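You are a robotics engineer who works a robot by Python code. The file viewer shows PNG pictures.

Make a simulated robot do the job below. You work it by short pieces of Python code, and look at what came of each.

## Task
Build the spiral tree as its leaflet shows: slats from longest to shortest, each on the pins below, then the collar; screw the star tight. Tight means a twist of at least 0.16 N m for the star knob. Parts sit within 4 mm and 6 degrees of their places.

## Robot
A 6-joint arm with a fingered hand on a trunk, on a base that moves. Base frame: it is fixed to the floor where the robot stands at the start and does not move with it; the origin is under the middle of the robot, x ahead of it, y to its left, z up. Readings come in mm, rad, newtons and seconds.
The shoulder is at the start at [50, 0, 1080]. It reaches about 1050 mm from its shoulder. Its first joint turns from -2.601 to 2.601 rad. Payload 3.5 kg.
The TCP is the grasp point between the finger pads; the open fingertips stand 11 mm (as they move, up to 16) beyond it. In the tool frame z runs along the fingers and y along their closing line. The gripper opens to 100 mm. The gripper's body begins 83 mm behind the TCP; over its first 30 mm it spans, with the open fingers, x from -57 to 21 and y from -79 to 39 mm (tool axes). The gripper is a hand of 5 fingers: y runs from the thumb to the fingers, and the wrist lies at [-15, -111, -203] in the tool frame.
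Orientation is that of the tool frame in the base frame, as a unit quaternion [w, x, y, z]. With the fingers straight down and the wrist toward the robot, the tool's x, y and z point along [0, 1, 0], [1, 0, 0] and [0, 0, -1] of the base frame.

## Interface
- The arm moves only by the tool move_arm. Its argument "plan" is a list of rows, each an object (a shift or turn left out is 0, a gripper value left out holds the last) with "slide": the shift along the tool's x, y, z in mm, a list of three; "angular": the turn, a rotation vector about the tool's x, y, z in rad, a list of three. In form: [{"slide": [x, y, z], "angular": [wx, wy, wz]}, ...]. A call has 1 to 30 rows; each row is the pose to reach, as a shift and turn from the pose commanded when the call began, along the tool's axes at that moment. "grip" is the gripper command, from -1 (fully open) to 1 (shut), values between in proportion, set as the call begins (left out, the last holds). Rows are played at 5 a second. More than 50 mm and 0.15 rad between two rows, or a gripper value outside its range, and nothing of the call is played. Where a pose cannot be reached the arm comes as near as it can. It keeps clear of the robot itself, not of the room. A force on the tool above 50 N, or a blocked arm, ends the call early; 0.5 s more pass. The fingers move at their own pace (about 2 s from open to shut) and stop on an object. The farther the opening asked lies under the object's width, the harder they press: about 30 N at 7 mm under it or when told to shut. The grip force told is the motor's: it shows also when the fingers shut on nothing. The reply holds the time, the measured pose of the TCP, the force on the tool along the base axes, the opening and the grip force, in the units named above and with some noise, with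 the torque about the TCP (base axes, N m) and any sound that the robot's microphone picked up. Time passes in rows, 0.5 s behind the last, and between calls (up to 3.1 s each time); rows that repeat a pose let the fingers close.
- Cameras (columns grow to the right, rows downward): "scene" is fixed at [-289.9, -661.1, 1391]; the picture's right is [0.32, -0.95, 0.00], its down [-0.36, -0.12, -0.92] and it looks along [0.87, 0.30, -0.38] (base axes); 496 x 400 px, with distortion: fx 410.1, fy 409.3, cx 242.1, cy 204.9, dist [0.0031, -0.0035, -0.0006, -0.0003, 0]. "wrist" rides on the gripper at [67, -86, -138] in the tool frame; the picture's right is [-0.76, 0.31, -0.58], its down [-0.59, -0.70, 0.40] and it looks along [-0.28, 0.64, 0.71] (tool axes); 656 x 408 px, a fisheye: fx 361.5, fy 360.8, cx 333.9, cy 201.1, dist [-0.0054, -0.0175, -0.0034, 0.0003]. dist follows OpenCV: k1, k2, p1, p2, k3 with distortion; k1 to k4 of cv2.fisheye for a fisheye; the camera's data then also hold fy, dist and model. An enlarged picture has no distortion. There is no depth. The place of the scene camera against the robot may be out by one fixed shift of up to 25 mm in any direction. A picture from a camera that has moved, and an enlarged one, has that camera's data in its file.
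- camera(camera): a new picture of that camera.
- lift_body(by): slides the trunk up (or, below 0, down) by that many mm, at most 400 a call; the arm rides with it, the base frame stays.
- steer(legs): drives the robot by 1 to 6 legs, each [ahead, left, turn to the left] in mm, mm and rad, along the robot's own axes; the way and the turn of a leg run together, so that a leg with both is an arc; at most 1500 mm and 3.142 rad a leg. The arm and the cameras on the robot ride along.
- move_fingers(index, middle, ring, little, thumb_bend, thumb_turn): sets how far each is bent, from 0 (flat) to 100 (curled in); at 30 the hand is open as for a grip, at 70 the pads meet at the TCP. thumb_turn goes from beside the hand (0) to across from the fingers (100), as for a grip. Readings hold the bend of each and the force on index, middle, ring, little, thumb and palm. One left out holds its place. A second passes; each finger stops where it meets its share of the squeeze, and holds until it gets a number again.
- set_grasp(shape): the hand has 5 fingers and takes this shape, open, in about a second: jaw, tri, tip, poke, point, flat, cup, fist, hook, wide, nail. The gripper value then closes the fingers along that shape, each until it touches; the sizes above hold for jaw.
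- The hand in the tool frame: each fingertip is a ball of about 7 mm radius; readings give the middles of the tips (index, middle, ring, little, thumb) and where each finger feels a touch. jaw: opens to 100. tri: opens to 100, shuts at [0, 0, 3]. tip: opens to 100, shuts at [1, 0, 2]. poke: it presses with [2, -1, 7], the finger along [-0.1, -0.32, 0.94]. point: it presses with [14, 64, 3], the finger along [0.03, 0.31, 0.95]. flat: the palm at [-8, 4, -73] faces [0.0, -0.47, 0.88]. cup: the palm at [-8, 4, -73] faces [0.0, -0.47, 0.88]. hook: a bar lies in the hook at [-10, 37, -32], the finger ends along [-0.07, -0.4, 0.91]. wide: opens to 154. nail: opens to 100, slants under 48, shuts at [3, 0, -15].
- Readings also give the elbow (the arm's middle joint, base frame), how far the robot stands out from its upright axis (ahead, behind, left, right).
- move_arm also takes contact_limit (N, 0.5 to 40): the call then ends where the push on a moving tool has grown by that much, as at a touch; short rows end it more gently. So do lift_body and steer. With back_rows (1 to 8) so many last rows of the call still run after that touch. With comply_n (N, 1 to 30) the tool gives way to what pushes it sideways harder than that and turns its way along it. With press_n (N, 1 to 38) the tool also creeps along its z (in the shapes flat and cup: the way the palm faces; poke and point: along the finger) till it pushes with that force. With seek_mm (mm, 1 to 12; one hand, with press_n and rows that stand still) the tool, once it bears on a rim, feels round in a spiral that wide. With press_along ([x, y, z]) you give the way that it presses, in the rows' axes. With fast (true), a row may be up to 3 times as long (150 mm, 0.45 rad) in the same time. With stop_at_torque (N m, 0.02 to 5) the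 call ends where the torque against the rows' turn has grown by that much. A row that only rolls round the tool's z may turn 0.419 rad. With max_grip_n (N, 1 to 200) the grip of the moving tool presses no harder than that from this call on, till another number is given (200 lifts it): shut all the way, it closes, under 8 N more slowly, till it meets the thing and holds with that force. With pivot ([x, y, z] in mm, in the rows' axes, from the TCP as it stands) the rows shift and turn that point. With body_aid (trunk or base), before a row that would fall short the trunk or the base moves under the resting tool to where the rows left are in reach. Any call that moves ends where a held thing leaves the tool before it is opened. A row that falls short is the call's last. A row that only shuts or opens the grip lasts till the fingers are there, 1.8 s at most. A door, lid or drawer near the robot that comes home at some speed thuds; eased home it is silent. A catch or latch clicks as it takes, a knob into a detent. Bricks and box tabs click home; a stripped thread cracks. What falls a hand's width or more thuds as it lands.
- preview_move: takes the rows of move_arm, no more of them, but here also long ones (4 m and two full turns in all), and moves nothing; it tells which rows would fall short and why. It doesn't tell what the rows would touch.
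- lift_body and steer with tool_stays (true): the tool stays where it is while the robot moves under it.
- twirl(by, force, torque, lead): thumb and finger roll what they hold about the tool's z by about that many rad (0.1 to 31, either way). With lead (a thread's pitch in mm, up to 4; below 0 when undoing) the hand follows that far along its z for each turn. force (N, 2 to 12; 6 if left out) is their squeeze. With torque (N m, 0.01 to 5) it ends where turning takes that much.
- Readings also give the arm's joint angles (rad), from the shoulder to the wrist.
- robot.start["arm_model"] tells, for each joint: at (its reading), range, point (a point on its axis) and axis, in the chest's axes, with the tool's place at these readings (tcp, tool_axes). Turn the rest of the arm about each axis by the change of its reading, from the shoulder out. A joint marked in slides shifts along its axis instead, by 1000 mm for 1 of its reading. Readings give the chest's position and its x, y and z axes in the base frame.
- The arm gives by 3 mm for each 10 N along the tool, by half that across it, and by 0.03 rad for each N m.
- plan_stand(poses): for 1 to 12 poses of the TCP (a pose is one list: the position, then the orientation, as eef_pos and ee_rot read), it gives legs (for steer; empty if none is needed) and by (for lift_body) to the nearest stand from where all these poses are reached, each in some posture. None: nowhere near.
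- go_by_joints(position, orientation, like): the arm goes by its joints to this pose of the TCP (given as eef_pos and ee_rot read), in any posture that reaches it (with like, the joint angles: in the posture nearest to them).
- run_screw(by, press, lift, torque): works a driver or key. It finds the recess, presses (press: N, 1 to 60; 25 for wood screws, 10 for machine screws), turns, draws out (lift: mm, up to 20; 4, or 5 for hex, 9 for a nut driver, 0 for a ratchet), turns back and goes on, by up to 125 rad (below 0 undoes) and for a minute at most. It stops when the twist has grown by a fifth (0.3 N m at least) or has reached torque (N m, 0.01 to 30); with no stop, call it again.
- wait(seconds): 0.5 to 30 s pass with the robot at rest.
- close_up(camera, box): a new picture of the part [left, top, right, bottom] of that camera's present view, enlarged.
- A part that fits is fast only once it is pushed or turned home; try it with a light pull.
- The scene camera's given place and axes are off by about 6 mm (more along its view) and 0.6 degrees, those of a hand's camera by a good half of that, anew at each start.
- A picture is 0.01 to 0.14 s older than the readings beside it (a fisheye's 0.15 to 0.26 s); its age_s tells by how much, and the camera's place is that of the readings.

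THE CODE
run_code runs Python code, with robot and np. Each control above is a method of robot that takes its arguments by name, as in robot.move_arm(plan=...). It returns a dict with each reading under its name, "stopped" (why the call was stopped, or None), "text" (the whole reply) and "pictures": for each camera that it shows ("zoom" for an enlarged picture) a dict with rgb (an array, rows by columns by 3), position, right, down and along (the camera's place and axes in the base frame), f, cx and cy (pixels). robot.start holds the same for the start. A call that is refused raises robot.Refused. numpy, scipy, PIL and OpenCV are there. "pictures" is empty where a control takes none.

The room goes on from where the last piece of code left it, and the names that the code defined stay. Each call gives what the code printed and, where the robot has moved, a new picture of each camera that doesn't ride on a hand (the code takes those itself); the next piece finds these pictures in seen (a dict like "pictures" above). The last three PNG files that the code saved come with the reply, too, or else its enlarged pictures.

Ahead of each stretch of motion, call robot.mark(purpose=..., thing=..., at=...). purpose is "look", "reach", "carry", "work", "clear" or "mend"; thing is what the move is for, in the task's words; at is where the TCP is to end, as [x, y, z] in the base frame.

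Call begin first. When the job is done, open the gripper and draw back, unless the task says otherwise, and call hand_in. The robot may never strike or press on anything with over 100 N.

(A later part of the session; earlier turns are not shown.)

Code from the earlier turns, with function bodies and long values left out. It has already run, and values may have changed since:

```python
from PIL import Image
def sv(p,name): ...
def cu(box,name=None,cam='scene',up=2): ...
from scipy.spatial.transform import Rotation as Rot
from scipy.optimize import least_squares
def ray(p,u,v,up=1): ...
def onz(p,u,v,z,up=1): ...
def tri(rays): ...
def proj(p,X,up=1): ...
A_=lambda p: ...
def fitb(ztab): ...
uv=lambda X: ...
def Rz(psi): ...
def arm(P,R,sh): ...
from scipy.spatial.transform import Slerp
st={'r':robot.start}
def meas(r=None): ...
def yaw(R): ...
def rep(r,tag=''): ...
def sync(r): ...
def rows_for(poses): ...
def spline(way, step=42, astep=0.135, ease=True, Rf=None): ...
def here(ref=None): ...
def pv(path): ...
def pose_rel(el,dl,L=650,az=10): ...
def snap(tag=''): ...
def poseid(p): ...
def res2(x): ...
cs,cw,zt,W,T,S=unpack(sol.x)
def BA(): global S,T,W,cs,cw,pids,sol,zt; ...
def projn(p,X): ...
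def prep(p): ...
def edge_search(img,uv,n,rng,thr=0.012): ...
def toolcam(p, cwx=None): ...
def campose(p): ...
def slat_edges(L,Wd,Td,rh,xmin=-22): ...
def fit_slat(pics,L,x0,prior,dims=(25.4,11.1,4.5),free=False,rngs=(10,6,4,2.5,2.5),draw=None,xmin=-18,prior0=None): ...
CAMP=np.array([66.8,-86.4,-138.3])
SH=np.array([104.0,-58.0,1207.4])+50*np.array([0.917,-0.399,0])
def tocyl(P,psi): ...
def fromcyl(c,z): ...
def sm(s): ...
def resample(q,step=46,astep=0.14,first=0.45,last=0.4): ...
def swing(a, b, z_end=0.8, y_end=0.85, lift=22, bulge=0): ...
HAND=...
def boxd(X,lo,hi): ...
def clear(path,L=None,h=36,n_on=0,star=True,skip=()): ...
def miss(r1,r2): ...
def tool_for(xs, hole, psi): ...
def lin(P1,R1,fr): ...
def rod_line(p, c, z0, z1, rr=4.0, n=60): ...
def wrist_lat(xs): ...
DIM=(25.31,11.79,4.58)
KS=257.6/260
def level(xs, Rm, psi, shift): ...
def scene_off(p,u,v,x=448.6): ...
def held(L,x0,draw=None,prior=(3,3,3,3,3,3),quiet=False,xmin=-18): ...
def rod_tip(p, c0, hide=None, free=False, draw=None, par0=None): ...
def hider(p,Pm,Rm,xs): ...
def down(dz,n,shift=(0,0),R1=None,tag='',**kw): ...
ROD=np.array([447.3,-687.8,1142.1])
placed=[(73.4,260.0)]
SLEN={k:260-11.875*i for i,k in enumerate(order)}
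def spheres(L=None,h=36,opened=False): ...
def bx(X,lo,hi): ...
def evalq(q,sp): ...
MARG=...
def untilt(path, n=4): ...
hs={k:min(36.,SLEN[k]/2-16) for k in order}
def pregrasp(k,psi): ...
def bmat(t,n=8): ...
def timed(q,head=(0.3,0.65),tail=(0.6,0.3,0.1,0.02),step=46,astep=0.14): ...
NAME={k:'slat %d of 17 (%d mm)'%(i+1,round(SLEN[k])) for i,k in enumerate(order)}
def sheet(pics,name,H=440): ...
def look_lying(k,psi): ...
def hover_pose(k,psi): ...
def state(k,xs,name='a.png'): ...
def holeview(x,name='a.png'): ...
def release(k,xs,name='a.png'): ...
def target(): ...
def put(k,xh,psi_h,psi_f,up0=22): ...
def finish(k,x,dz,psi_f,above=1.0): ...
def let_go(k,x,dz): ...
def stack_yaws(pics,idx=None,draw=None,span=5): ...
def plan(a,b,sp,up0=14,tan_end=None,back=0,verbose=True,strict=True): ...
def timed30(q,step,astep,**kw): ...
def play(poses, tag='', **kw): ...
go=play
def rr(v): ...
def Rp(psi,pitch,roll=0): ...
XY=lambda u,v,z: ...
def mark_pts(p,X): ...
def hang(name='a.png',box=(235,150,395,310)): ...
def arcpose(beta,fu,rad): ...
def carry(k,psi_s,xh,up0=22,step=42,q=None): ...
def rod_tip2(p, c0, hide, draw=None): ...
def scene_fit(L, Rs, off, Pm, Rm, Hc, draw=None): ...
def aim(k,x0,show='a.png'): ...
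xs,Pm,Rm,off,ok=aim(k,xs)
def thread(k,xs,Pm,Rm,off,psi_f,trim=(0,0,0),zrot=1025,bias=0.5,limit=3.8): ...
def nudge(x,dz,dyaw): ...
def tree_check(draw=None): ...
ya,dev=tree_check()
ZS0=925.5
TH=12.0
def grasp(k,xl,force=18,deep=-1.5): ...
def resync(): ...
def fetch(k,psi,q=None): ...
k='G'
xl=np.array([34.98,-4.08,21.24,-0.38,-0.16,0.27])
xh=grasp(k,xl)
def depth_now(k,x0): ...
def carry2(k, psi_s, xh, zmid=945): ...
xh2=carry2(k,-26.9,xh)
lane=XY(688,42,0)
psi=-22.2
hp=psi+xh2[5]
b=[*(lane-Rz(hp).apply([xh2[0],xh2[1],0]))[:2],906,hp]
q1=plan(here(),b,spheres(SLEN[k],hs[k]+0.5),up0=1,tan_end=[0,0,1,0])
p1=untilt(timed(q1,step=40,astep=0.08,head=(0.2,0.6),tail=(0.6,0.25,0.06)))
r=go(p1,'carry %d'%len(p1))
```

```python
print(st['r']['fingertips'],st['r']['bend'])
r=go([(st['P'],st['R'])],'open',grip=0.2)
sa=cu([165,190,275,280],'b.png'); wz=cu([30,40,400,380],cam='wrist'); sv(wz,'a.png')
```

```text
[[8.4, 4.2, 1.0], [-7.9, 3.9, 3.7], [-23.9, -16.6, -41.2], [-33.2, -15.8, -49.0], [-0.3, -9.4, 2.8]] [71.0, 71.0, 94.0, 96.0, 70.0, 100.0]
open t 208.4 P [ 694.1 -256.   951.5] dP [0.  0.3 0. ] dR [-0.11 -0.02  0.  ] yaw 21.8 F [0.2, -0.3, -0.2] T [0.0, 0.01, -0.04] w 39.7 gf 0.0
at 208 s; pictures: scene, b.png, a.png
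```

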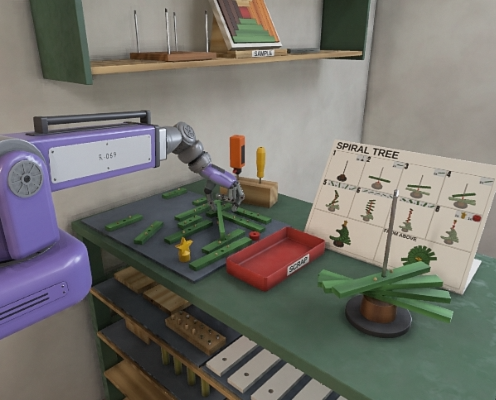

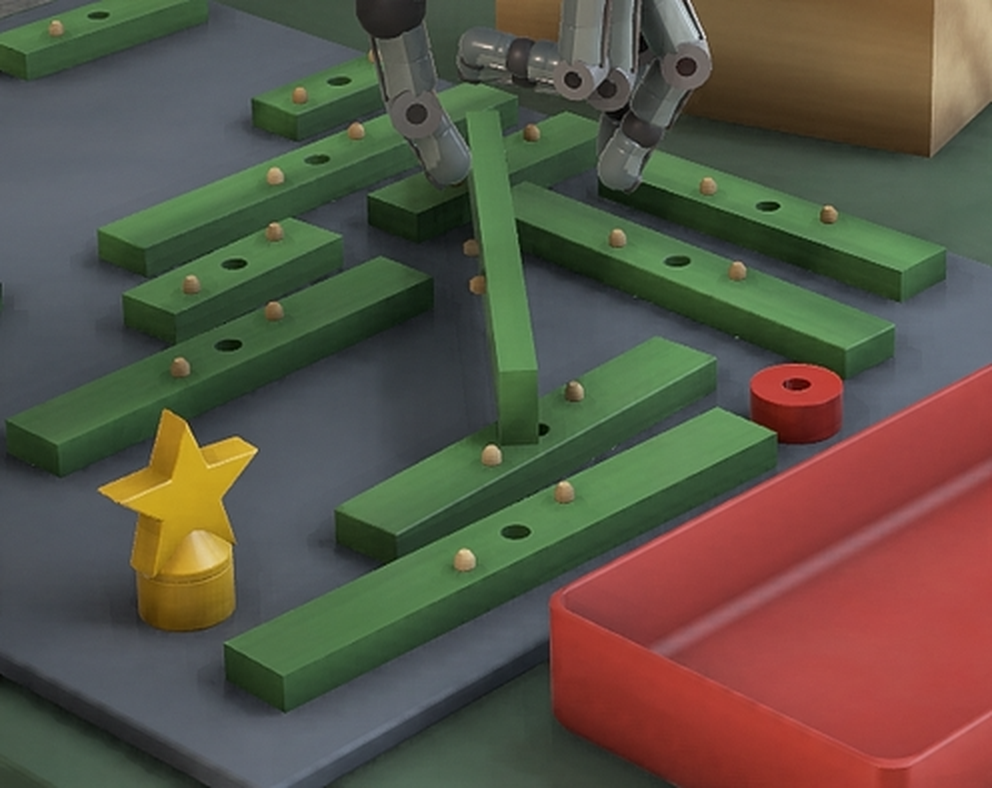

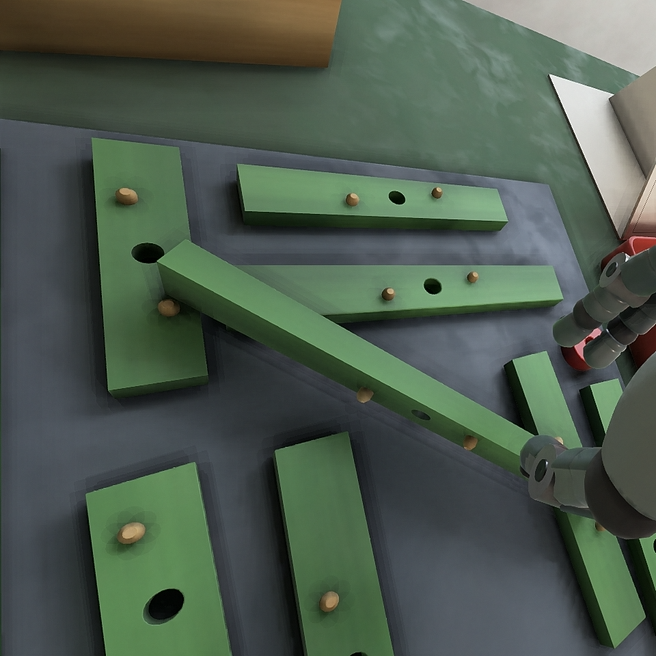

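```python
h=SLEN['G']/2
ob=[(wz,1,(h,12.7,0),158,262),(wz,1,(h,12.7,11.9),186,239),(wz,1,(0,0,0),422,415),(sa,2,(-h,12.7,0),498,371),(sa,2,(-h,12.7,11.9),538,369),(sa,2,(-h,-12.7,0),499,444),(sa,2,(-h,-12.7,11.9),539,442),(sa,2,(h,12.7,0),466,111),(sa,2,(h,12.7,11.9),498,110)]
def rr(v):
    R=Rz(v[5])*Rot.from_euler('y',v[4],degrees=True)*Rot.from_euler('x',v[3],degrees=True); return np.concatenate([proj(A_(p),v[:3]+R.apply(X),up)-[u,w_] for p,up,X,u,w_ in ob])
so=least_squares(rr,[730,-235,895,-90,0,22]); print(so.x,so.fun.round(1))
for k_,(u,v) in dict(N=(543,429),O=(515,531),P=(677,261),Q=(767,206),L=(228,345),K=(234,264),I=(316,159),H=(338,80)).items(): print(k_,onz(A_(sa),u,v,881.5,2)[:2]-S[k_][:2])
print('J',onz(A_(wz),147,253,882)[:2]-S['J'][:2],'collar',onz(A_(sa),796,384,883,2))
print('mat edge',[uv(onz(A_(sa),u,v,869,2)) for u,v in [(305,785),(550,655),(0,655)]],[uv(onz(A_(wz),u,v,869)) for u,v in [(548,184),(580,250)]])
```

```text
[ 721.6  -226.54  896.42  -89.98    0.09   24.72] [-2.   0.9 -0.4  1.5  0.3  3.9  0.7 -0.4 -0.7 -0.2  1.4  0.1 -0.2  0.3  2.2 -0.7  3.  -1. ]
N [ 1.58 -2.63]
O [0.72 0.61]
P [-0.04 -0.06]
Q [0.22 0.45]
L [0.01 0.18]
K [0.04 0.28]
I [0.26 0.47]
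H [0.74 0.75]
J [-1.91 -2.77] collar [ 695.3  -345.03  883.  ]
mat edge [array([524.41, -92.46, 869.  ]), array([616.61, -95.96, 869.  ]), array([513.64,  22.7 , 869.  ])] [array([913.06, -92.13, 869.  ]), array([851.6 , -99.33, 869.  ])]
at 208 s; pictures: none, as the robot has not moved
```

```python
import inspect, time
names=[n for n,v in globals().items() if callable(v) and getattr(v,'__module__',None) in ('__main__',None) ]
print(MARG,HAND,DIM,KS,CAMP)
print(st['r']['text'])
pw=snap(); sv(pw,'a.png')
ps=robot.camera(camera='scene')['pictures']['scene']
im=Image.fromarray(np.asarray(ps['rgb']).astype('uint8')).resize((992,800),Image.LANCZOS); im.save('b.png')
print(projn(A_(ps),np.array([[721.6,-226.5,896.4]])))
```

```text
{'rod': 20, 'shelf': 40, 'wall': 45, 'driver': 40, 'leaf': 35, 'tray': 25, 'mat': 22, 'star': 20, 'tree': 15, 'in': 12, 'out': 10, 'pitch': 4, 'cam': 5} [[   8.   24.    3.    8.]
 [  -8.   24.    3.    8.]
 [   0.  -25.    3.   10.]
 [   8.   34.  -25.   11.]
 [  -8.   34.  -25.   11.]
 [   0.  -35.  -20.   13.]
 [   6.   32.  -60.   13.]
 [ -12.   30.  -60.   13.]
 [ -30.   22.  -50.   13.]
 [ -45.   15.  -55.   13.]
 [ -28.  -15.  -44.   13.]
 [   0.  -42.  -50.   15.]
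 [   0.  -38.  -78.   20.]
 [   0.   20.  -88.   22.]
 [ -35.   18.  -88.   23.]
 [  -5.  -15. -105.   27.]
 [ -30.  -15. -105.   27.]
 [ -15.  -55. -130.   40.]
 [ -15.  -80. -160.   48.]
 [ -15. -111. -203.   58.]
 [  67.  -86. -138.   24.]
 [  35.  -85. -150.   14.]] (25.31, 11.79, 4.58) 0.9907692307692308 [  66.8  -86.4 -138.3]
clock: 208.4
eef_pos: [694.1, -256.0, 951.5]
ee_rot: [0.002, 0.982, 0.189, 0.0]
ft_force: [0.2, -0.3, -0.2]
mean force: [0.14, -0.18, -0.11]
ft_torque: [0.0, 0.01, -0.04]
width: 39.7
grip_force: 0.0
shape: tri
bend: [54.0, 54.0, 94.0, 96.0, 55.0, 100.0]
finger forces: [0.0, 0.1, 0.0, 0.0, 0.0, 0.0]
fingertips: [[9.0, 27.2, 4.0], [-9.0, 27.7, 3.6], [-23.9, -16.6, -41.2], [-33.2, -15.8, -49.0], [0.7, -27.9, 2.6]]
joint angles: [-0.248, 1.464, 0.0, 0.017, -0.597, -1.164, 1.183]
elbow: [539.0, -141.1, 1166.0]
joints allow a turn about the tool's z of: [1.396, -0.175]
trunk travel left (down, up): [-703.0, 7.0]
robot x, y, heading: [102.1, -57.7, -0.407]
stands out: [665.0, 341.0, 315.0, 310.0]
chest position: [104.6, -58.8, 1206.8]
chest axes: [[0.917, -0.3989, -0.0006], [0.3989, 0.917, -0.0009], [0.0009, 0.0006, 1.0]]
[[218.49 220.17]]
at 208 s; pictures: a.png, b.png
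```

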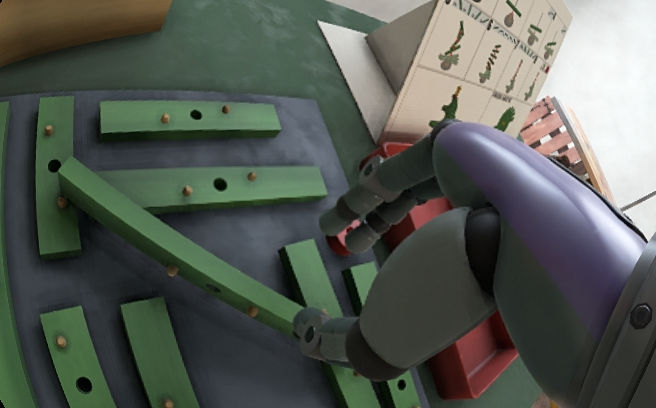

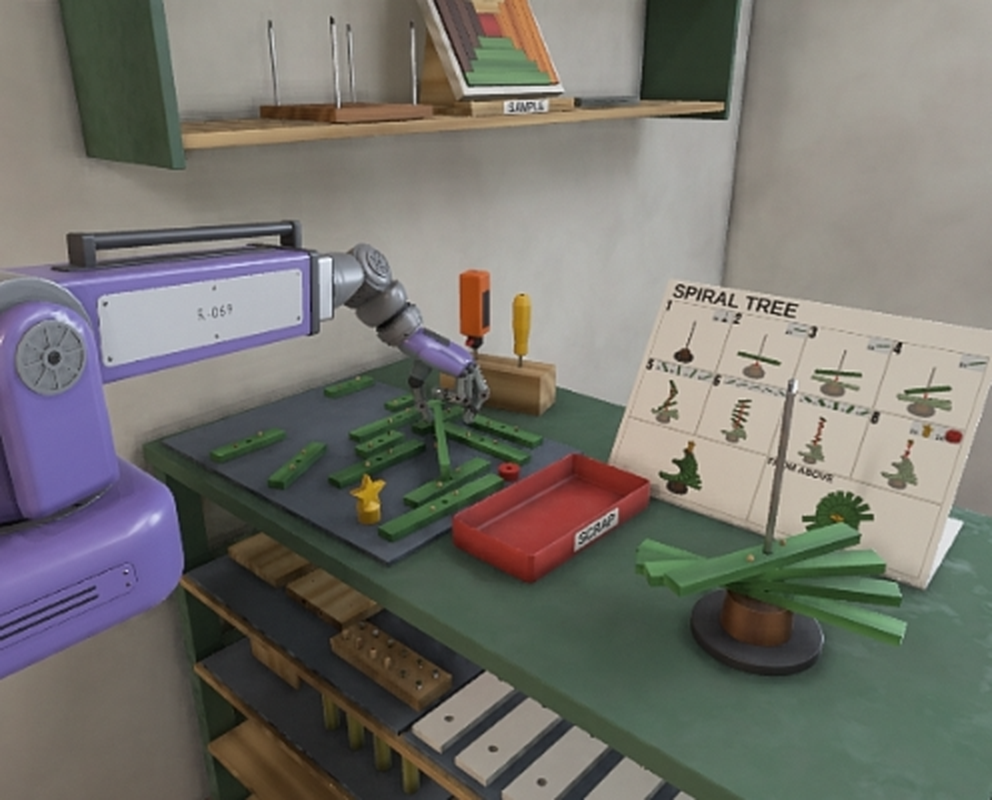

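```python
p1=cu([190,185,260,255]); p2=cu([30,130,330,360],cam='wrist')
sheet([p1],'a.png',H=800); sheet([p2],'b.png',H=800)
```

```text
at 208 s; pictures: a.png, b.png
```

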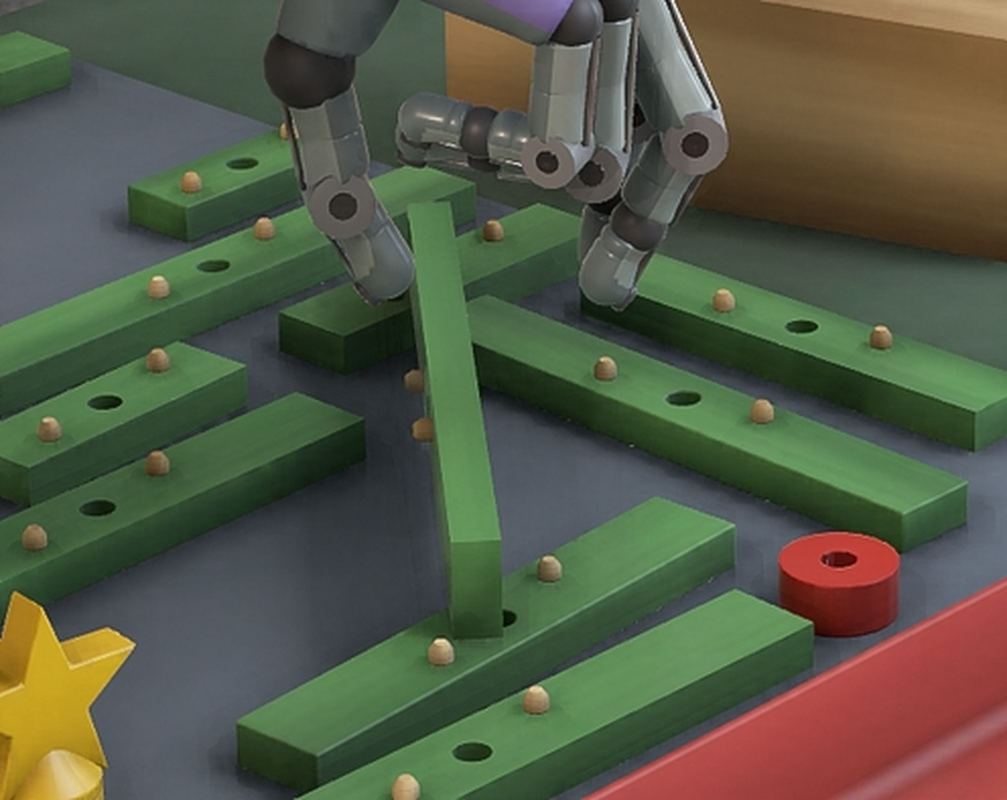

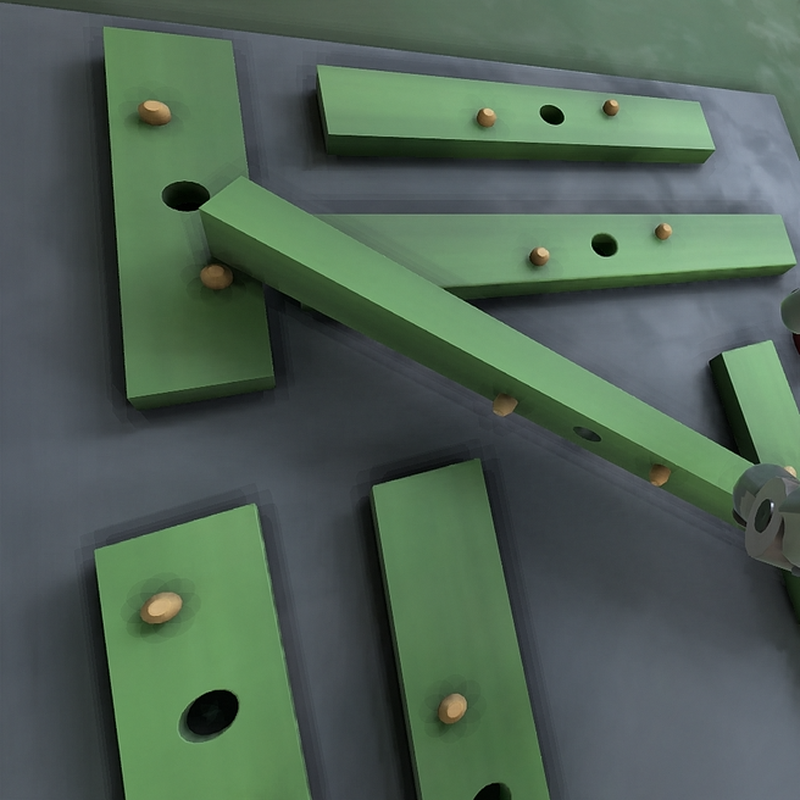

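```python
G0=np.array([721.6,-226.5,896.4]); eG=np.array([np.cos(np.radians(24.7)),np.sin(np.radians(24.7)),0]); nG=np.array([eG[1],-eG[0],0])
X=[G0+eG*a+nG*b+[0,0,c] for a in np.linspace(-106,106,14) for b in (0,11.9) for c in (-12.8,12.8)]
sheet([mark_pts(p1,np.array(X)),mark_pts(p2,np.array(X))],'a.png',H=600)
```

```text
at 208 s; pictures: a.png
```

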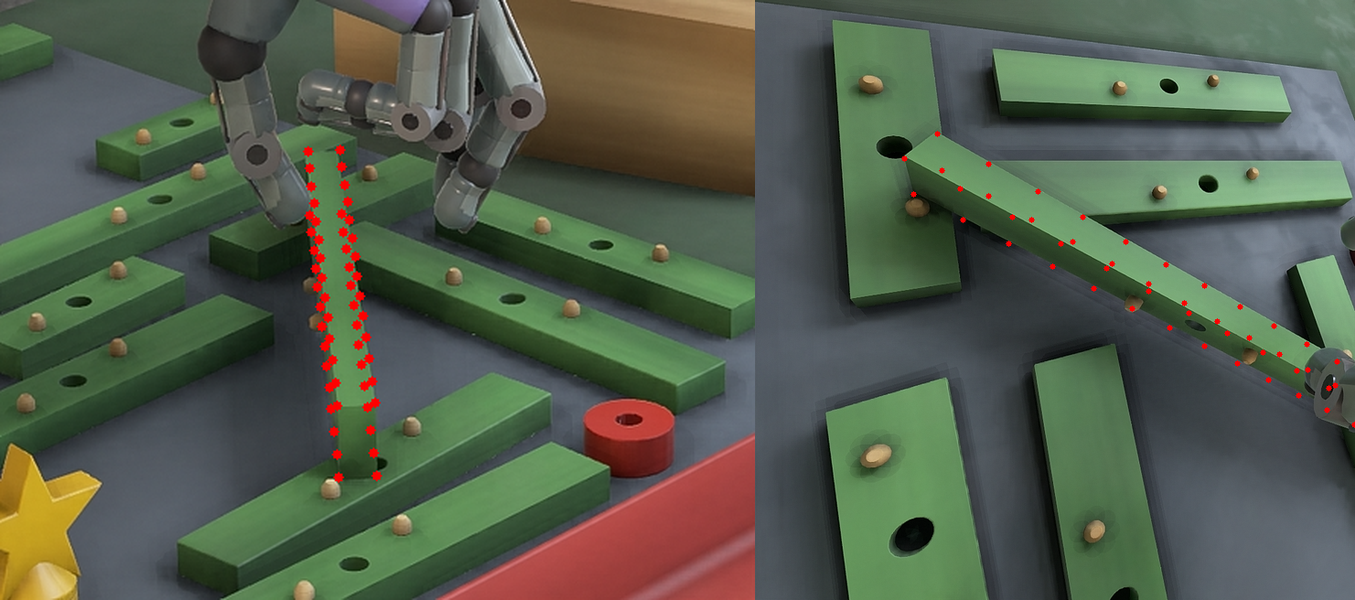

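```python
R=Rz(24.7); pt=lambda e,n,z: np.r_[(G0+eG*e+nG*n)[:2],z]
robot.mark(purpose='mend',thing=NAME['G'],at=pt(0,38,909).tolist())
sl=Slerp([0,1],Rot.concatenate([st['R'],R]))
rows=[(pt(-28,15.3,944),sl(0.4)),(pt(-10,15.3,930),R),(pt(-1,15.5,915),R),(pt(0,17,907),R),(pt(0,21,906.2),R),(pt(0,25,907.2),R),(pt(0,29,908.3),R),(pt(0,33.5,909),R),(pt(0,38,909.3),R),(pt(0,41,910),R),(pt(-2,41,916),R),(pt(-15,34,922),R),(pt(-29,27,921.5),R),(pt(-35,25,920.5),R),(pt(-36,24.7,920.3),R)]
r=play(rows,'tip')
sheet([cu([190,185,260,255]),cu([30,100,400,380],cam='wrist')],'a.png',H=600)
```

```text
tip t 211.7 P [ 699.1 -265.8  920.8] dP [-0.12 -1.82  0.5 ] dR [-0.22 -0.05  0.26] yaw 25.0 F [0.5, -0.2, 0.2] T [0.0, -0.02, -0.01] w 40.4 gf 0.1
at 212 s; pictures: scene, a.png
```

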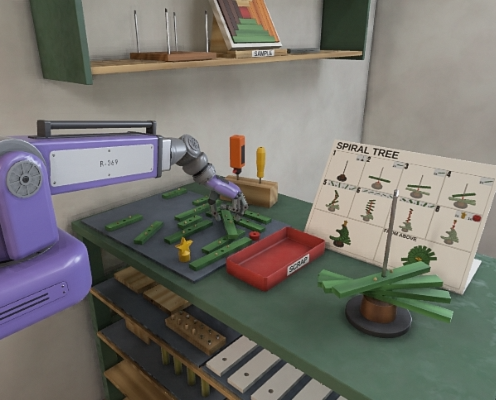

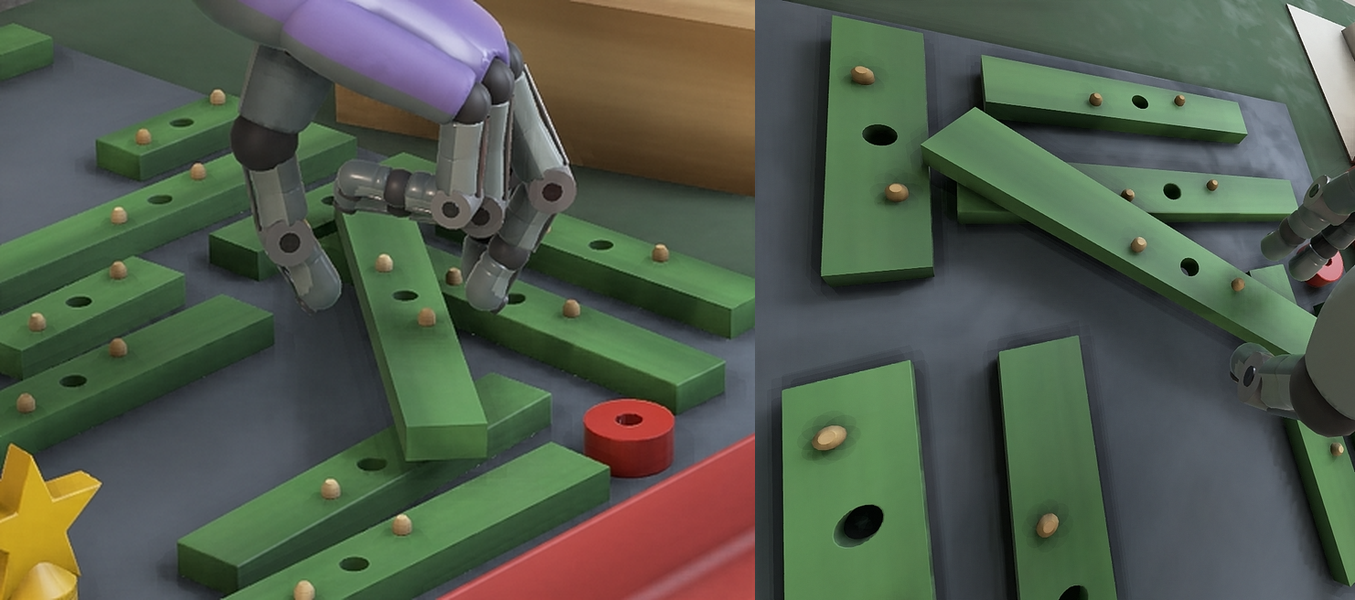

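```python
pz=cu([170,150,400,380],cam='wrist'); Pm,Rm=campose(pz)
ps=A_(cu([190,185,260,255]))
print(ps['rgb'].shape)
s=ps['rgb'].shape[0]/600
hs_=ray(ps,405*s,296*s)
pw_=A_(cu([30,100,400,380],cam='wrist')); s2=pw_['rgb'].shape[0]/600
hw_=ray(pw_,(1189-755)*s2,267*s2)
H,e=tri([hs_,hw_]); print(H,e)
x0=np.r_[Rm.inv().apply(H-Pm),0,-2,1]
print(x0)
xl,Pm,Rm=held(SLEN['G'],x0,draw='a.png',prior=(3,3,1.5,3,3,3))
```

```text
(394, 496, 3)
[ 734.8  -252.86  897.18] [np.float64(0.9283393728368365), np.float64(0.9283393728370167)]
[35.88  3.04 22.96  0.   -2.    1.  ]
held [35.95  3.56 21.49  1.76 -2.28 -2.51] [(104, 1.0), (97, 1.0), (95, 1.0), (14, 1.0), (94, 0.6)] hole [ 735.09 -253.3   898.66] tilt [ 1.56 -2.35] yaw 27.7
at 212 s; pictures: a.png
```

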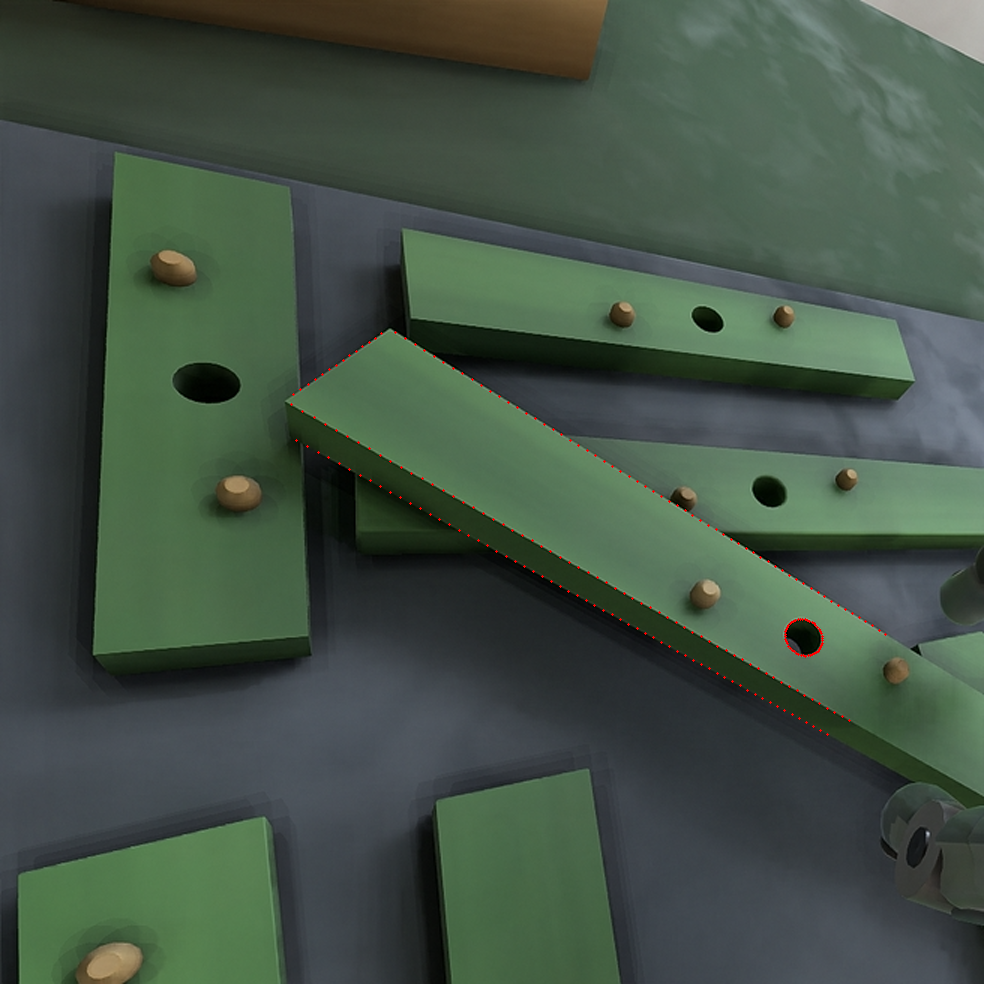

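```python
robot.mark(purpose='reach',thing=NAME['G'],at=[703,-270,897.5])
xh=grasp('G',xl,deep=-2.4)
sheet([cu([170,150,400,380],cam='wrist'),cu([190,185,260,255])],'a.png')
```

```text
down t 213.1 P [ 701.5 -270.2  897.2] dP [ 0.22 -0.89 -0.61] dR [ 0.06 -0.07  0.33] yaw 27.6 F [-0.3, -0.2, 0.6] T [-0.01, -0.01, -0.02] w 40.4 gf 0.1 
grip t 214.4 P [ 701.6 -270.1  897.3] dP [ 0.32 -0.79 -0.51] dR [-0.02 -0.21  0.45] yaw 27.7 F [0.8, -0.6, -0.1] T [0.01, 0.03, -0.04] w 22.4 gf 17.6 
[5.5, 3.8, 0.0, 0.0, 9.2, 0.0] [[9.2, 11.8, 4.3], [-9.0, 12.9, 3.1], None, None, [-0.1, -14.0, 3.1]]
held [36.37 -1.74 -0.92 -0.01  0.53 -0.33] [(95, 1.0), (97, 1.0), (96, 1.0), (9, 0.89), (94, 0.72)] hole [ 733.85 -251.7   898.29] tilt [ 1.74 -1.5 ] yaw 27.9
thumb depth 3.7
at 214 s; pictures: scene, a.png
```

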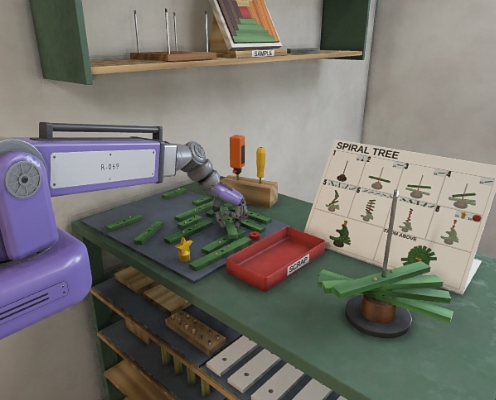

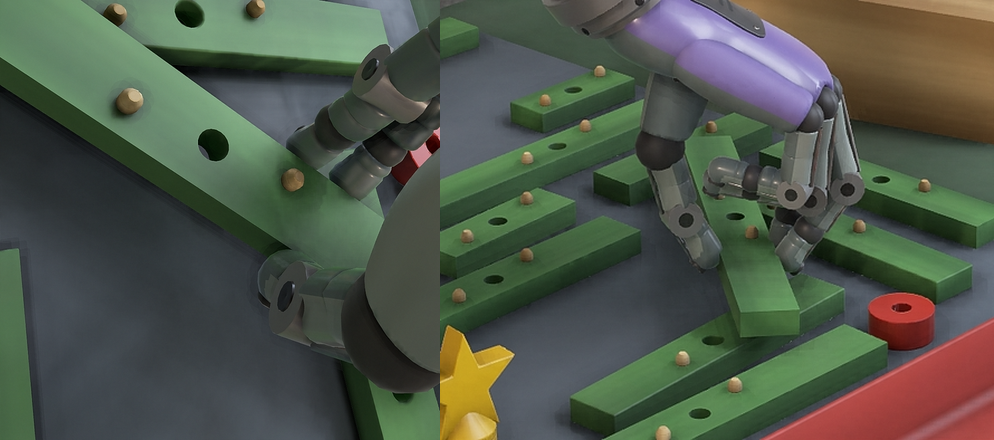

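```python
def delta(P,psi):
    c=tocyl(P,psi); return psi-90-c[1]
k='G'; psi_s=-26.9; psi_h=psi_s+xh[5]*0.7
a=here(); b=[*(np.r_[ROD[:2],0]-Rz(psi_h).apply([xh[0],xh[1],0]))[:2],1187.5,psi_h]
t0=time.time(); q=plan(a,b,spheres(SLEN[k],hs[k]+0.5),up0=22); print(time.time()-t0)
path=untilt(timed(q,step=42,astep=0.085,head=(0.12,0.35,0.7),tail=(0.66,0.36,0.14,0.03)))
for P,R in path: print(P.round(0),'%.1f %.1f'%(yaw(R),delta(P,yaw(R))),np.round(arm(P,R,SH)))
print(target())
```

```text
plan cost 803 len 797 {'rod': 20, 'tray': 26, 'mat': 20, 'in': 12, 'pitch': 28}  
27.015300989151
[ 701. -269.  903.] 27.2 -51.2 [517.  61. -11.]
[ 701. -269.  916.] 27.2 -51.2 [515.  62.  -9.]
[ 701. -269.  920.] 27.2 -51.2 [512.  62.  -9.]
[ 700. -272.  924.] 26.8 -51.3 [508.  62.  -9.]
[ 685. -300.  945.] 22.8 -52.4 [501.  63.  -7.]
[ 670. -331.  965.] 18.5 -53.5 [496.  65.  -5.]
[ 654. -362.  984.] 14.2 -54.6 [496.  68.  -2.]
[ 638. -392. 1003.] 9.8 -55.6 [499.  70.  -0.]
[ 621. -423. 1022.] 5.5 -56.6 [504.  72.   2.]
[ 603. -453. 1041.] 1.2 -57.6 [512.  75.   4.]
[ 584. -483. 1059.] -3.0 -58.4 [519.  77.   6.]
[ 560. -509. 1077.] -6.6 -58.5 [523.  78.   8.]
[ 535. -535. 1094.] -9.8 -58.3 [528.  80.  10.]
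[ 511. -561. 1112.] -13.1 -58.2 [537.  81.  12.]
[ 488. -588. 1130.] -16.4 -58.1 [549.  83.  13.]
[ 465. -614. 1148.] -19.8 -58.2 [563.  84.  15.]
[ 442. -641. 1166.] -23.1 -58.3 [581.  85.  16.]
[ 427. -659. 1178.] -25.3 -58.5 [593.  86.  17.]
[ 418. -668. 1184.] -26.5 -58.7 [600.  87.  17.]
[ 415. -672. 1187.] -27.0 -58.8 [603.  87.  18.]
[ 414. -673. 1188.] -27.1 -58.8 [603.  87.  18.]
153.1
at 214 s; pictures: none, as the robot has not moved
```

```python
r=carry('G',-26.9,xh,q=q)
xs,Pm,Rm,off,ok=aim('G',xh); print(ok)
```

```text
carry 21 t 216.0 P [ 698.  -276.9  927. ] dP [ 283.86  395.86 -260.5 ] dR [ 0.6   0.96 53.62] yaw 26.5 F [0.7, 0.1, -0.1] T [-0.01, -0.01, -0.01] w 3.4 gf 0.0 STOP stopped in row 6: the held thing left the tool; the commanded pose is now the measured one
[0.0, 0.0, 0.0, 0.1, 0.0, 0.0] None
Traceback (most recent call last):
  File "code102", line 1, in <module>
    r=carry('G',-26.9,xh,q=q)
  File "code82", line 8, in carry
    if r['stopped']: raise Exception(r['stopped'])
                     ^^^^^^^^^^^^^^^^^^^^^^^^^^^^^
Exception: stopped in row 6: the held thing left the tool; the commanded pose is now the measured one
at 216 s; pictures: scene
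```

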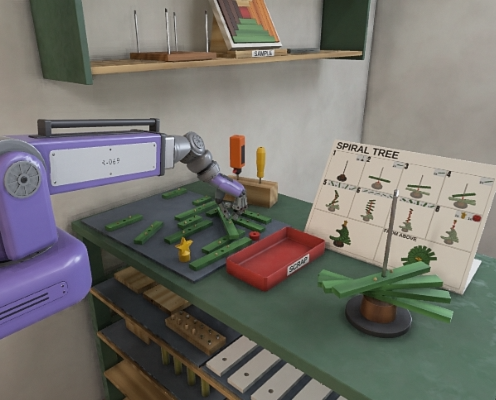

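```python
print(st['r']['text'])
sheet([cu([190,185,260,255]),cu([30,100,400,380],cam='wrist')],'a.png',H=600)
```

```text
clock: 216.0
eef_pos: [698.0, -276.9, 927.0]
ee_rot: [-0.003, 0.973, 0.229, -0.009]
ft_force: [0.7, 0.1, -0.1]
ft_torque: [-0.01, -0.01, -0.01]
width: 3.4
grip_force: 0.0
shape: tri
bend: [68.0, 68.0, 93.0, 96.0, 69.0, 100.0]
finger forces: [0.0, 0.0, 0.0, 0.1, 0.0, 0.0]
fingertips: [[9.2, 9.6, 3.0], [-9.4, 9.8, 3.0], [-24.6, -17.1, -40.5], [-33.0, -16.4, -49.2], [-0.2, -7.8, 2.4]]
joint angles: [-0.197, 1.421, 0.0, 0.024, -0.565, -1.072, 1.077]
elbow: [540.5, -163.5, 1145.1]
joints allow a turn about the tool's z of: [1.571, -0.349]
trunk travel left (down, up): [-703.0, 7.0]
robot x, y, heading: [102.1, -57.7, -0.407]
stands out: [675.0, 341.0, 315.0, 310.0]
chest position: [105.0, -57.6, 1206.7]
chest axes: [[0.9169, -0.3991, -0.0008], [0.3991, 0.9169, -0.0014], [0.0013, 0.001, 1.0]]
stopped in row 6: the held thing left the tool; the commanded pose is now the measured one
at 216 s; pictures: a.png
```

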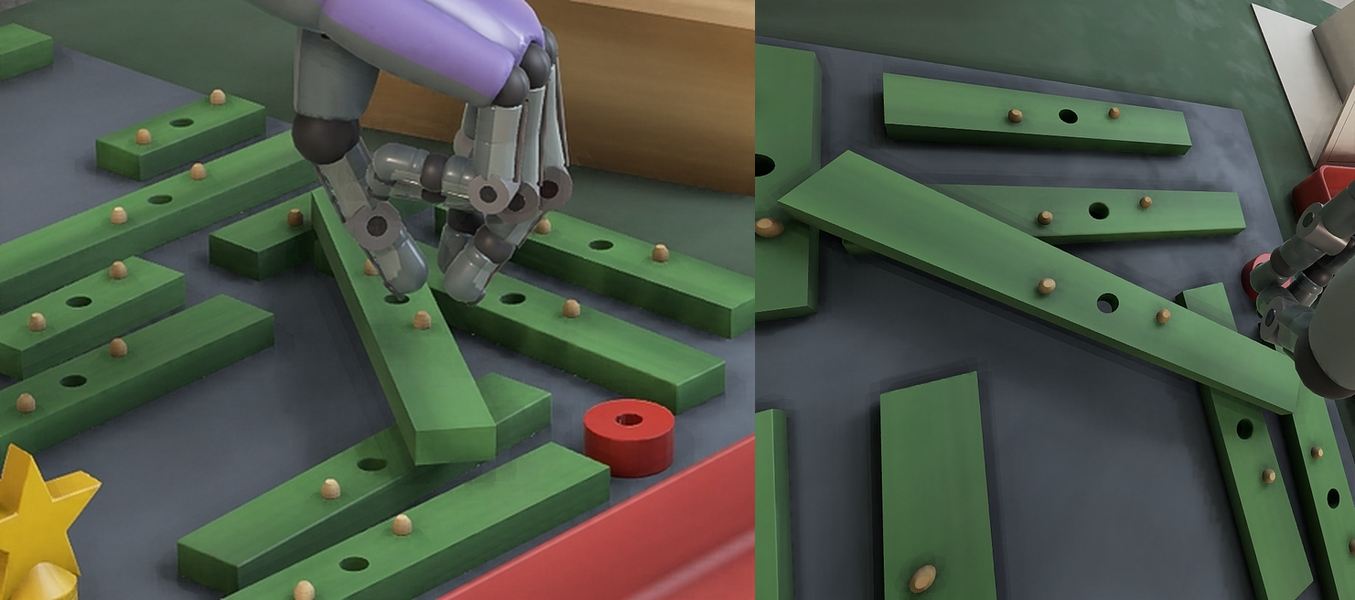

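```python
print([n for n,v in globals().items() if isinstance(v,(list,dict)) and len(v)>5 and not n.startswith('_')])
pz=cu([170,150,400,380],cam='wrist'); Pm,Rm=campose(pz)
ps=A_(cu([190,185,260,255])); s=ps['rgb'].shape[0]/600
pw_=A_(cu([30,100,400,380],cam='wrist')); s2=pw_['rgb'].shape[0]/600
H,e=tri([ray(ps,396*s,298*s),ray(pw_,(1107-755)*s2,303*s2)]); print(H,e)
x0=np.r_[Rm.inv().apply(H-Pm),0,-1,3]
xl,Pm,Rm=held(SLEN['G'],x0,draw='a.png',prior=(3,3,1.5,3,3,5))
```

```text
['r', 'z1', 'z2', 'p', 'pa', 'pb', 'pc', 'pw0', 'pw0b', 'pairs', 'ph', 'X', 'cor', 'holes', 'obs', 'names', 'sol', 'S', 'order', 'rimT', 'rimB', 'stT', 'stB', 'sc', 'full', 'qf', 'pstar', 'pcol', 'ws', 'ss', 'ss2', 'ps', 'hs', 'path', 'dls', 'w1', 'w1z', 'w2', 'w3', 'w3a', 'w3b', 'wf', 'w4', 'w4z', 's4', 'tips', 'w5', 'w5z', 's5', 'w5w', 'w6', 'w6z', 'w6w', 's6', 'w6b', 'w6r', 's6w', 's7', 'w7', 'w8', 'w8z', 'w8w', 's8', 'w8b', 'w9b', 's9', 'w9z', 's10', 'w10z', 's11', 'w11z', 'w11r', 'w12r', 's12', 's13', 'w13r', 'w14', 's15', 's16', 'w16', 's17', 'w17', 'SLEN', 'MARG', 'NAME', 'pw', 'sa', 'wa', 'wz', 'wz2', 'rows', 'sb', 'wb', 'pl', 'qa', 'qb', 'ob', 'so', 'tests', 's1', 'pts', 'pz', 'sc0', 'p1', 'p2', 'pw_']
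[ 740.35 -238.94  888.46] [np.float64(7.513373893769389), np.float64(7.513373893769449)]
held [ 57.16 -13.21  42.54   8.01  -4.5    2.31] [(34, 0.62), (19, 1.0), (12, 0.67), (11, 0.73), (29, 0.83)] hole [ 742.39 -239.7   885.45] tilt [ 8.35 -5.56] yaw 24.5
at 216 s; pictures: a.png
```

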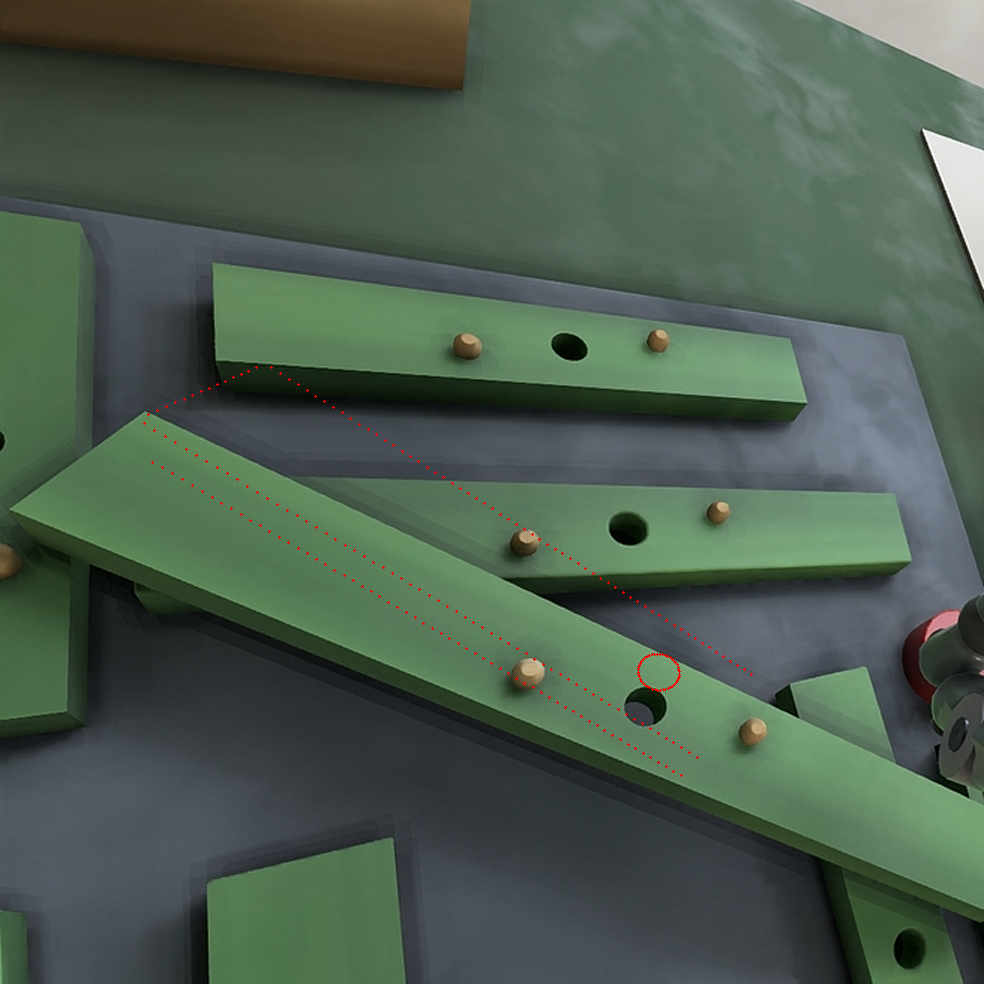

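```python
H=onz(ps,396*s,298*s,897.5); E1=onz(ps,415*s,432*s,901); E2=onz(ps,496*s,426*s,901); d=H-(E1+E2)/2; print(H,E1,E2,np.degrees(np.arctan2(d[1],d[0])),np.linalg.norm(d))
Hold=onz(ps,405*s,296*s,897.5); print(Hold)
ya=np.degrees(np.arctan2(d[1],d[0]))
R=Rz(ya); P1=np.r_[H[:2],921]-R.apply([36,0,0])
print(P1,st['P'])
```

```text
[ 730.27 -250.43  897.5 ] [ 630.39 -294.93  901.  ] [ 642.51 -317.65  901.  ] 30.770054030682687 109.25191221445827
[ 732.81 -252.77  897.5 ]
[ 699.34 -268.85  921.  ] [ 698.  -276.9  927. ]
at 216 s; pictures: none, as the robot has not moved
```

```python
robot.mark(purpose='mend',thing=NAME['G'],at=[700,-269,897.])
r=play(lin(np.array([700,-269,920.]),Rz(30.5),[0.4,0.75,0.95,1]),'over',grip=0.2)
pz=cu([170,150,400,380],cam='wrist'); Pm,Rm=campose(pz)
x0=np.r_[Rm.inv().apply(H+[1.5,0,0]-Pm),0,-2,0]
xl,Pm,Rm=held(SLEN['G'],x0,draw='a.png',prior=(3,3,1.5,3,3,5))
```

```text
over t 217.2 P [ 699.1 -268.4  919.8] dP [-0.9  0.6 -0.2] dR [ 0.24  0.42 -0.12] yaw 30.4 F [-0.7, -0.4, -0.4] T [0.02, 0.0, -0.01] w 37.6 gf 0.0 
held [36.54 -0.63 21.95  1.49 -1.26 -1.11] [(104, 1.0), (95, 1.0), (93, 1.0), (5, 0.4), (96, 0.79)] hole [ 730.03 -250.67  897.22] tilt [ 1.83 -1.35] yaw 31.5
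at 217 s; pictures: scene, a.png
```

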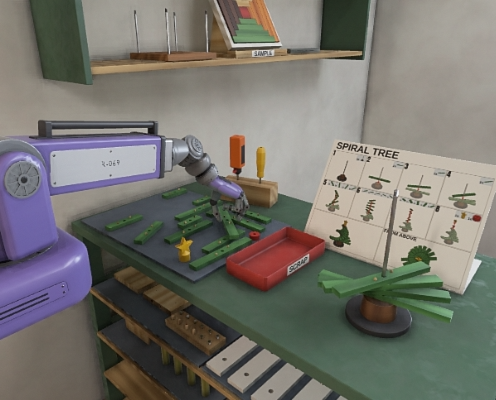

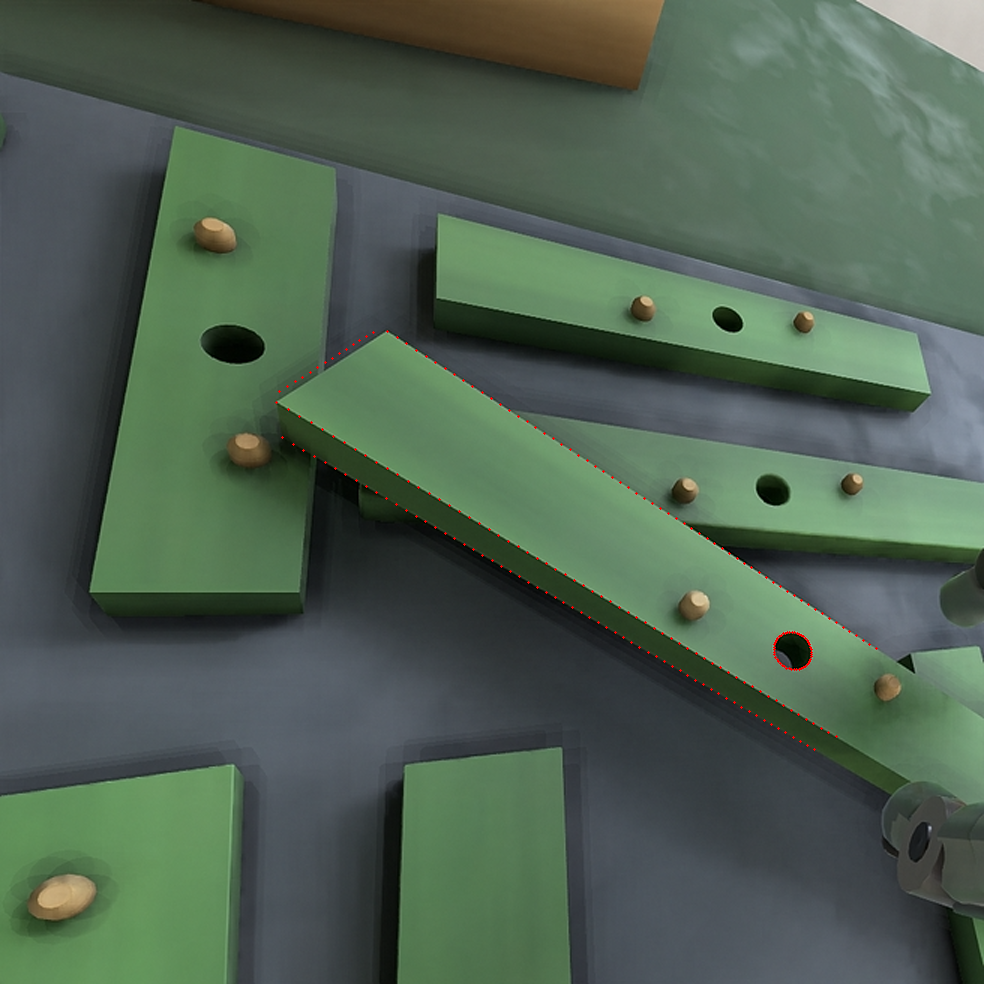

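```python
xl,Pm,Rm=held(SLEN['G'],[36.3,-0.8,21.3,1.5,-2.6,-1.1],draw='a.png',prior=(3,3,1.5,3,3,5))
LOG=[]
def obs_(k,x0,tag):
    r=st['r']; x,Pm,Rm=held(SLEN[k],x0,xmin=max(-18,14-hs[k]))
    ft=np.array(r['fingertips']); print('   ff',r['finger forces'],'touch',r.get('touch'),'\n   tips',ft[[0,1,4]].tolist(),'bend',r['bend'],'w',r['width'],'gf',r['grip_force'])
    LOG.append((tag,x,r,cu([170,150,400,380],cam='wrist'),cu([200,195,245,240]))); return x
print(st['r']['fingertips'],st['r']['bend'])
```

```text
held [36.55 -0.63 21.94  1.48 -1.3  -1.09] [(104, 1.0), (95, 1.0), (93, 1.0), (5, 0.8), (96, 0.79)] hole [ 730.03 -250.67  897.23] tilt [ 1.82 -1.4 ] yaw 31.5
[[9.3, 27.8, 4.6], [-8.6, 26.5, 4.2], [-24.0, -16.1, -39.9], [-33.0, -16.4, -49.2], [-0.1, -27.6, 2.4]] [54.0, 54.0, 93.0, 96.0, 55.0, 100.0]
at 217 s; pictures: a.png
```

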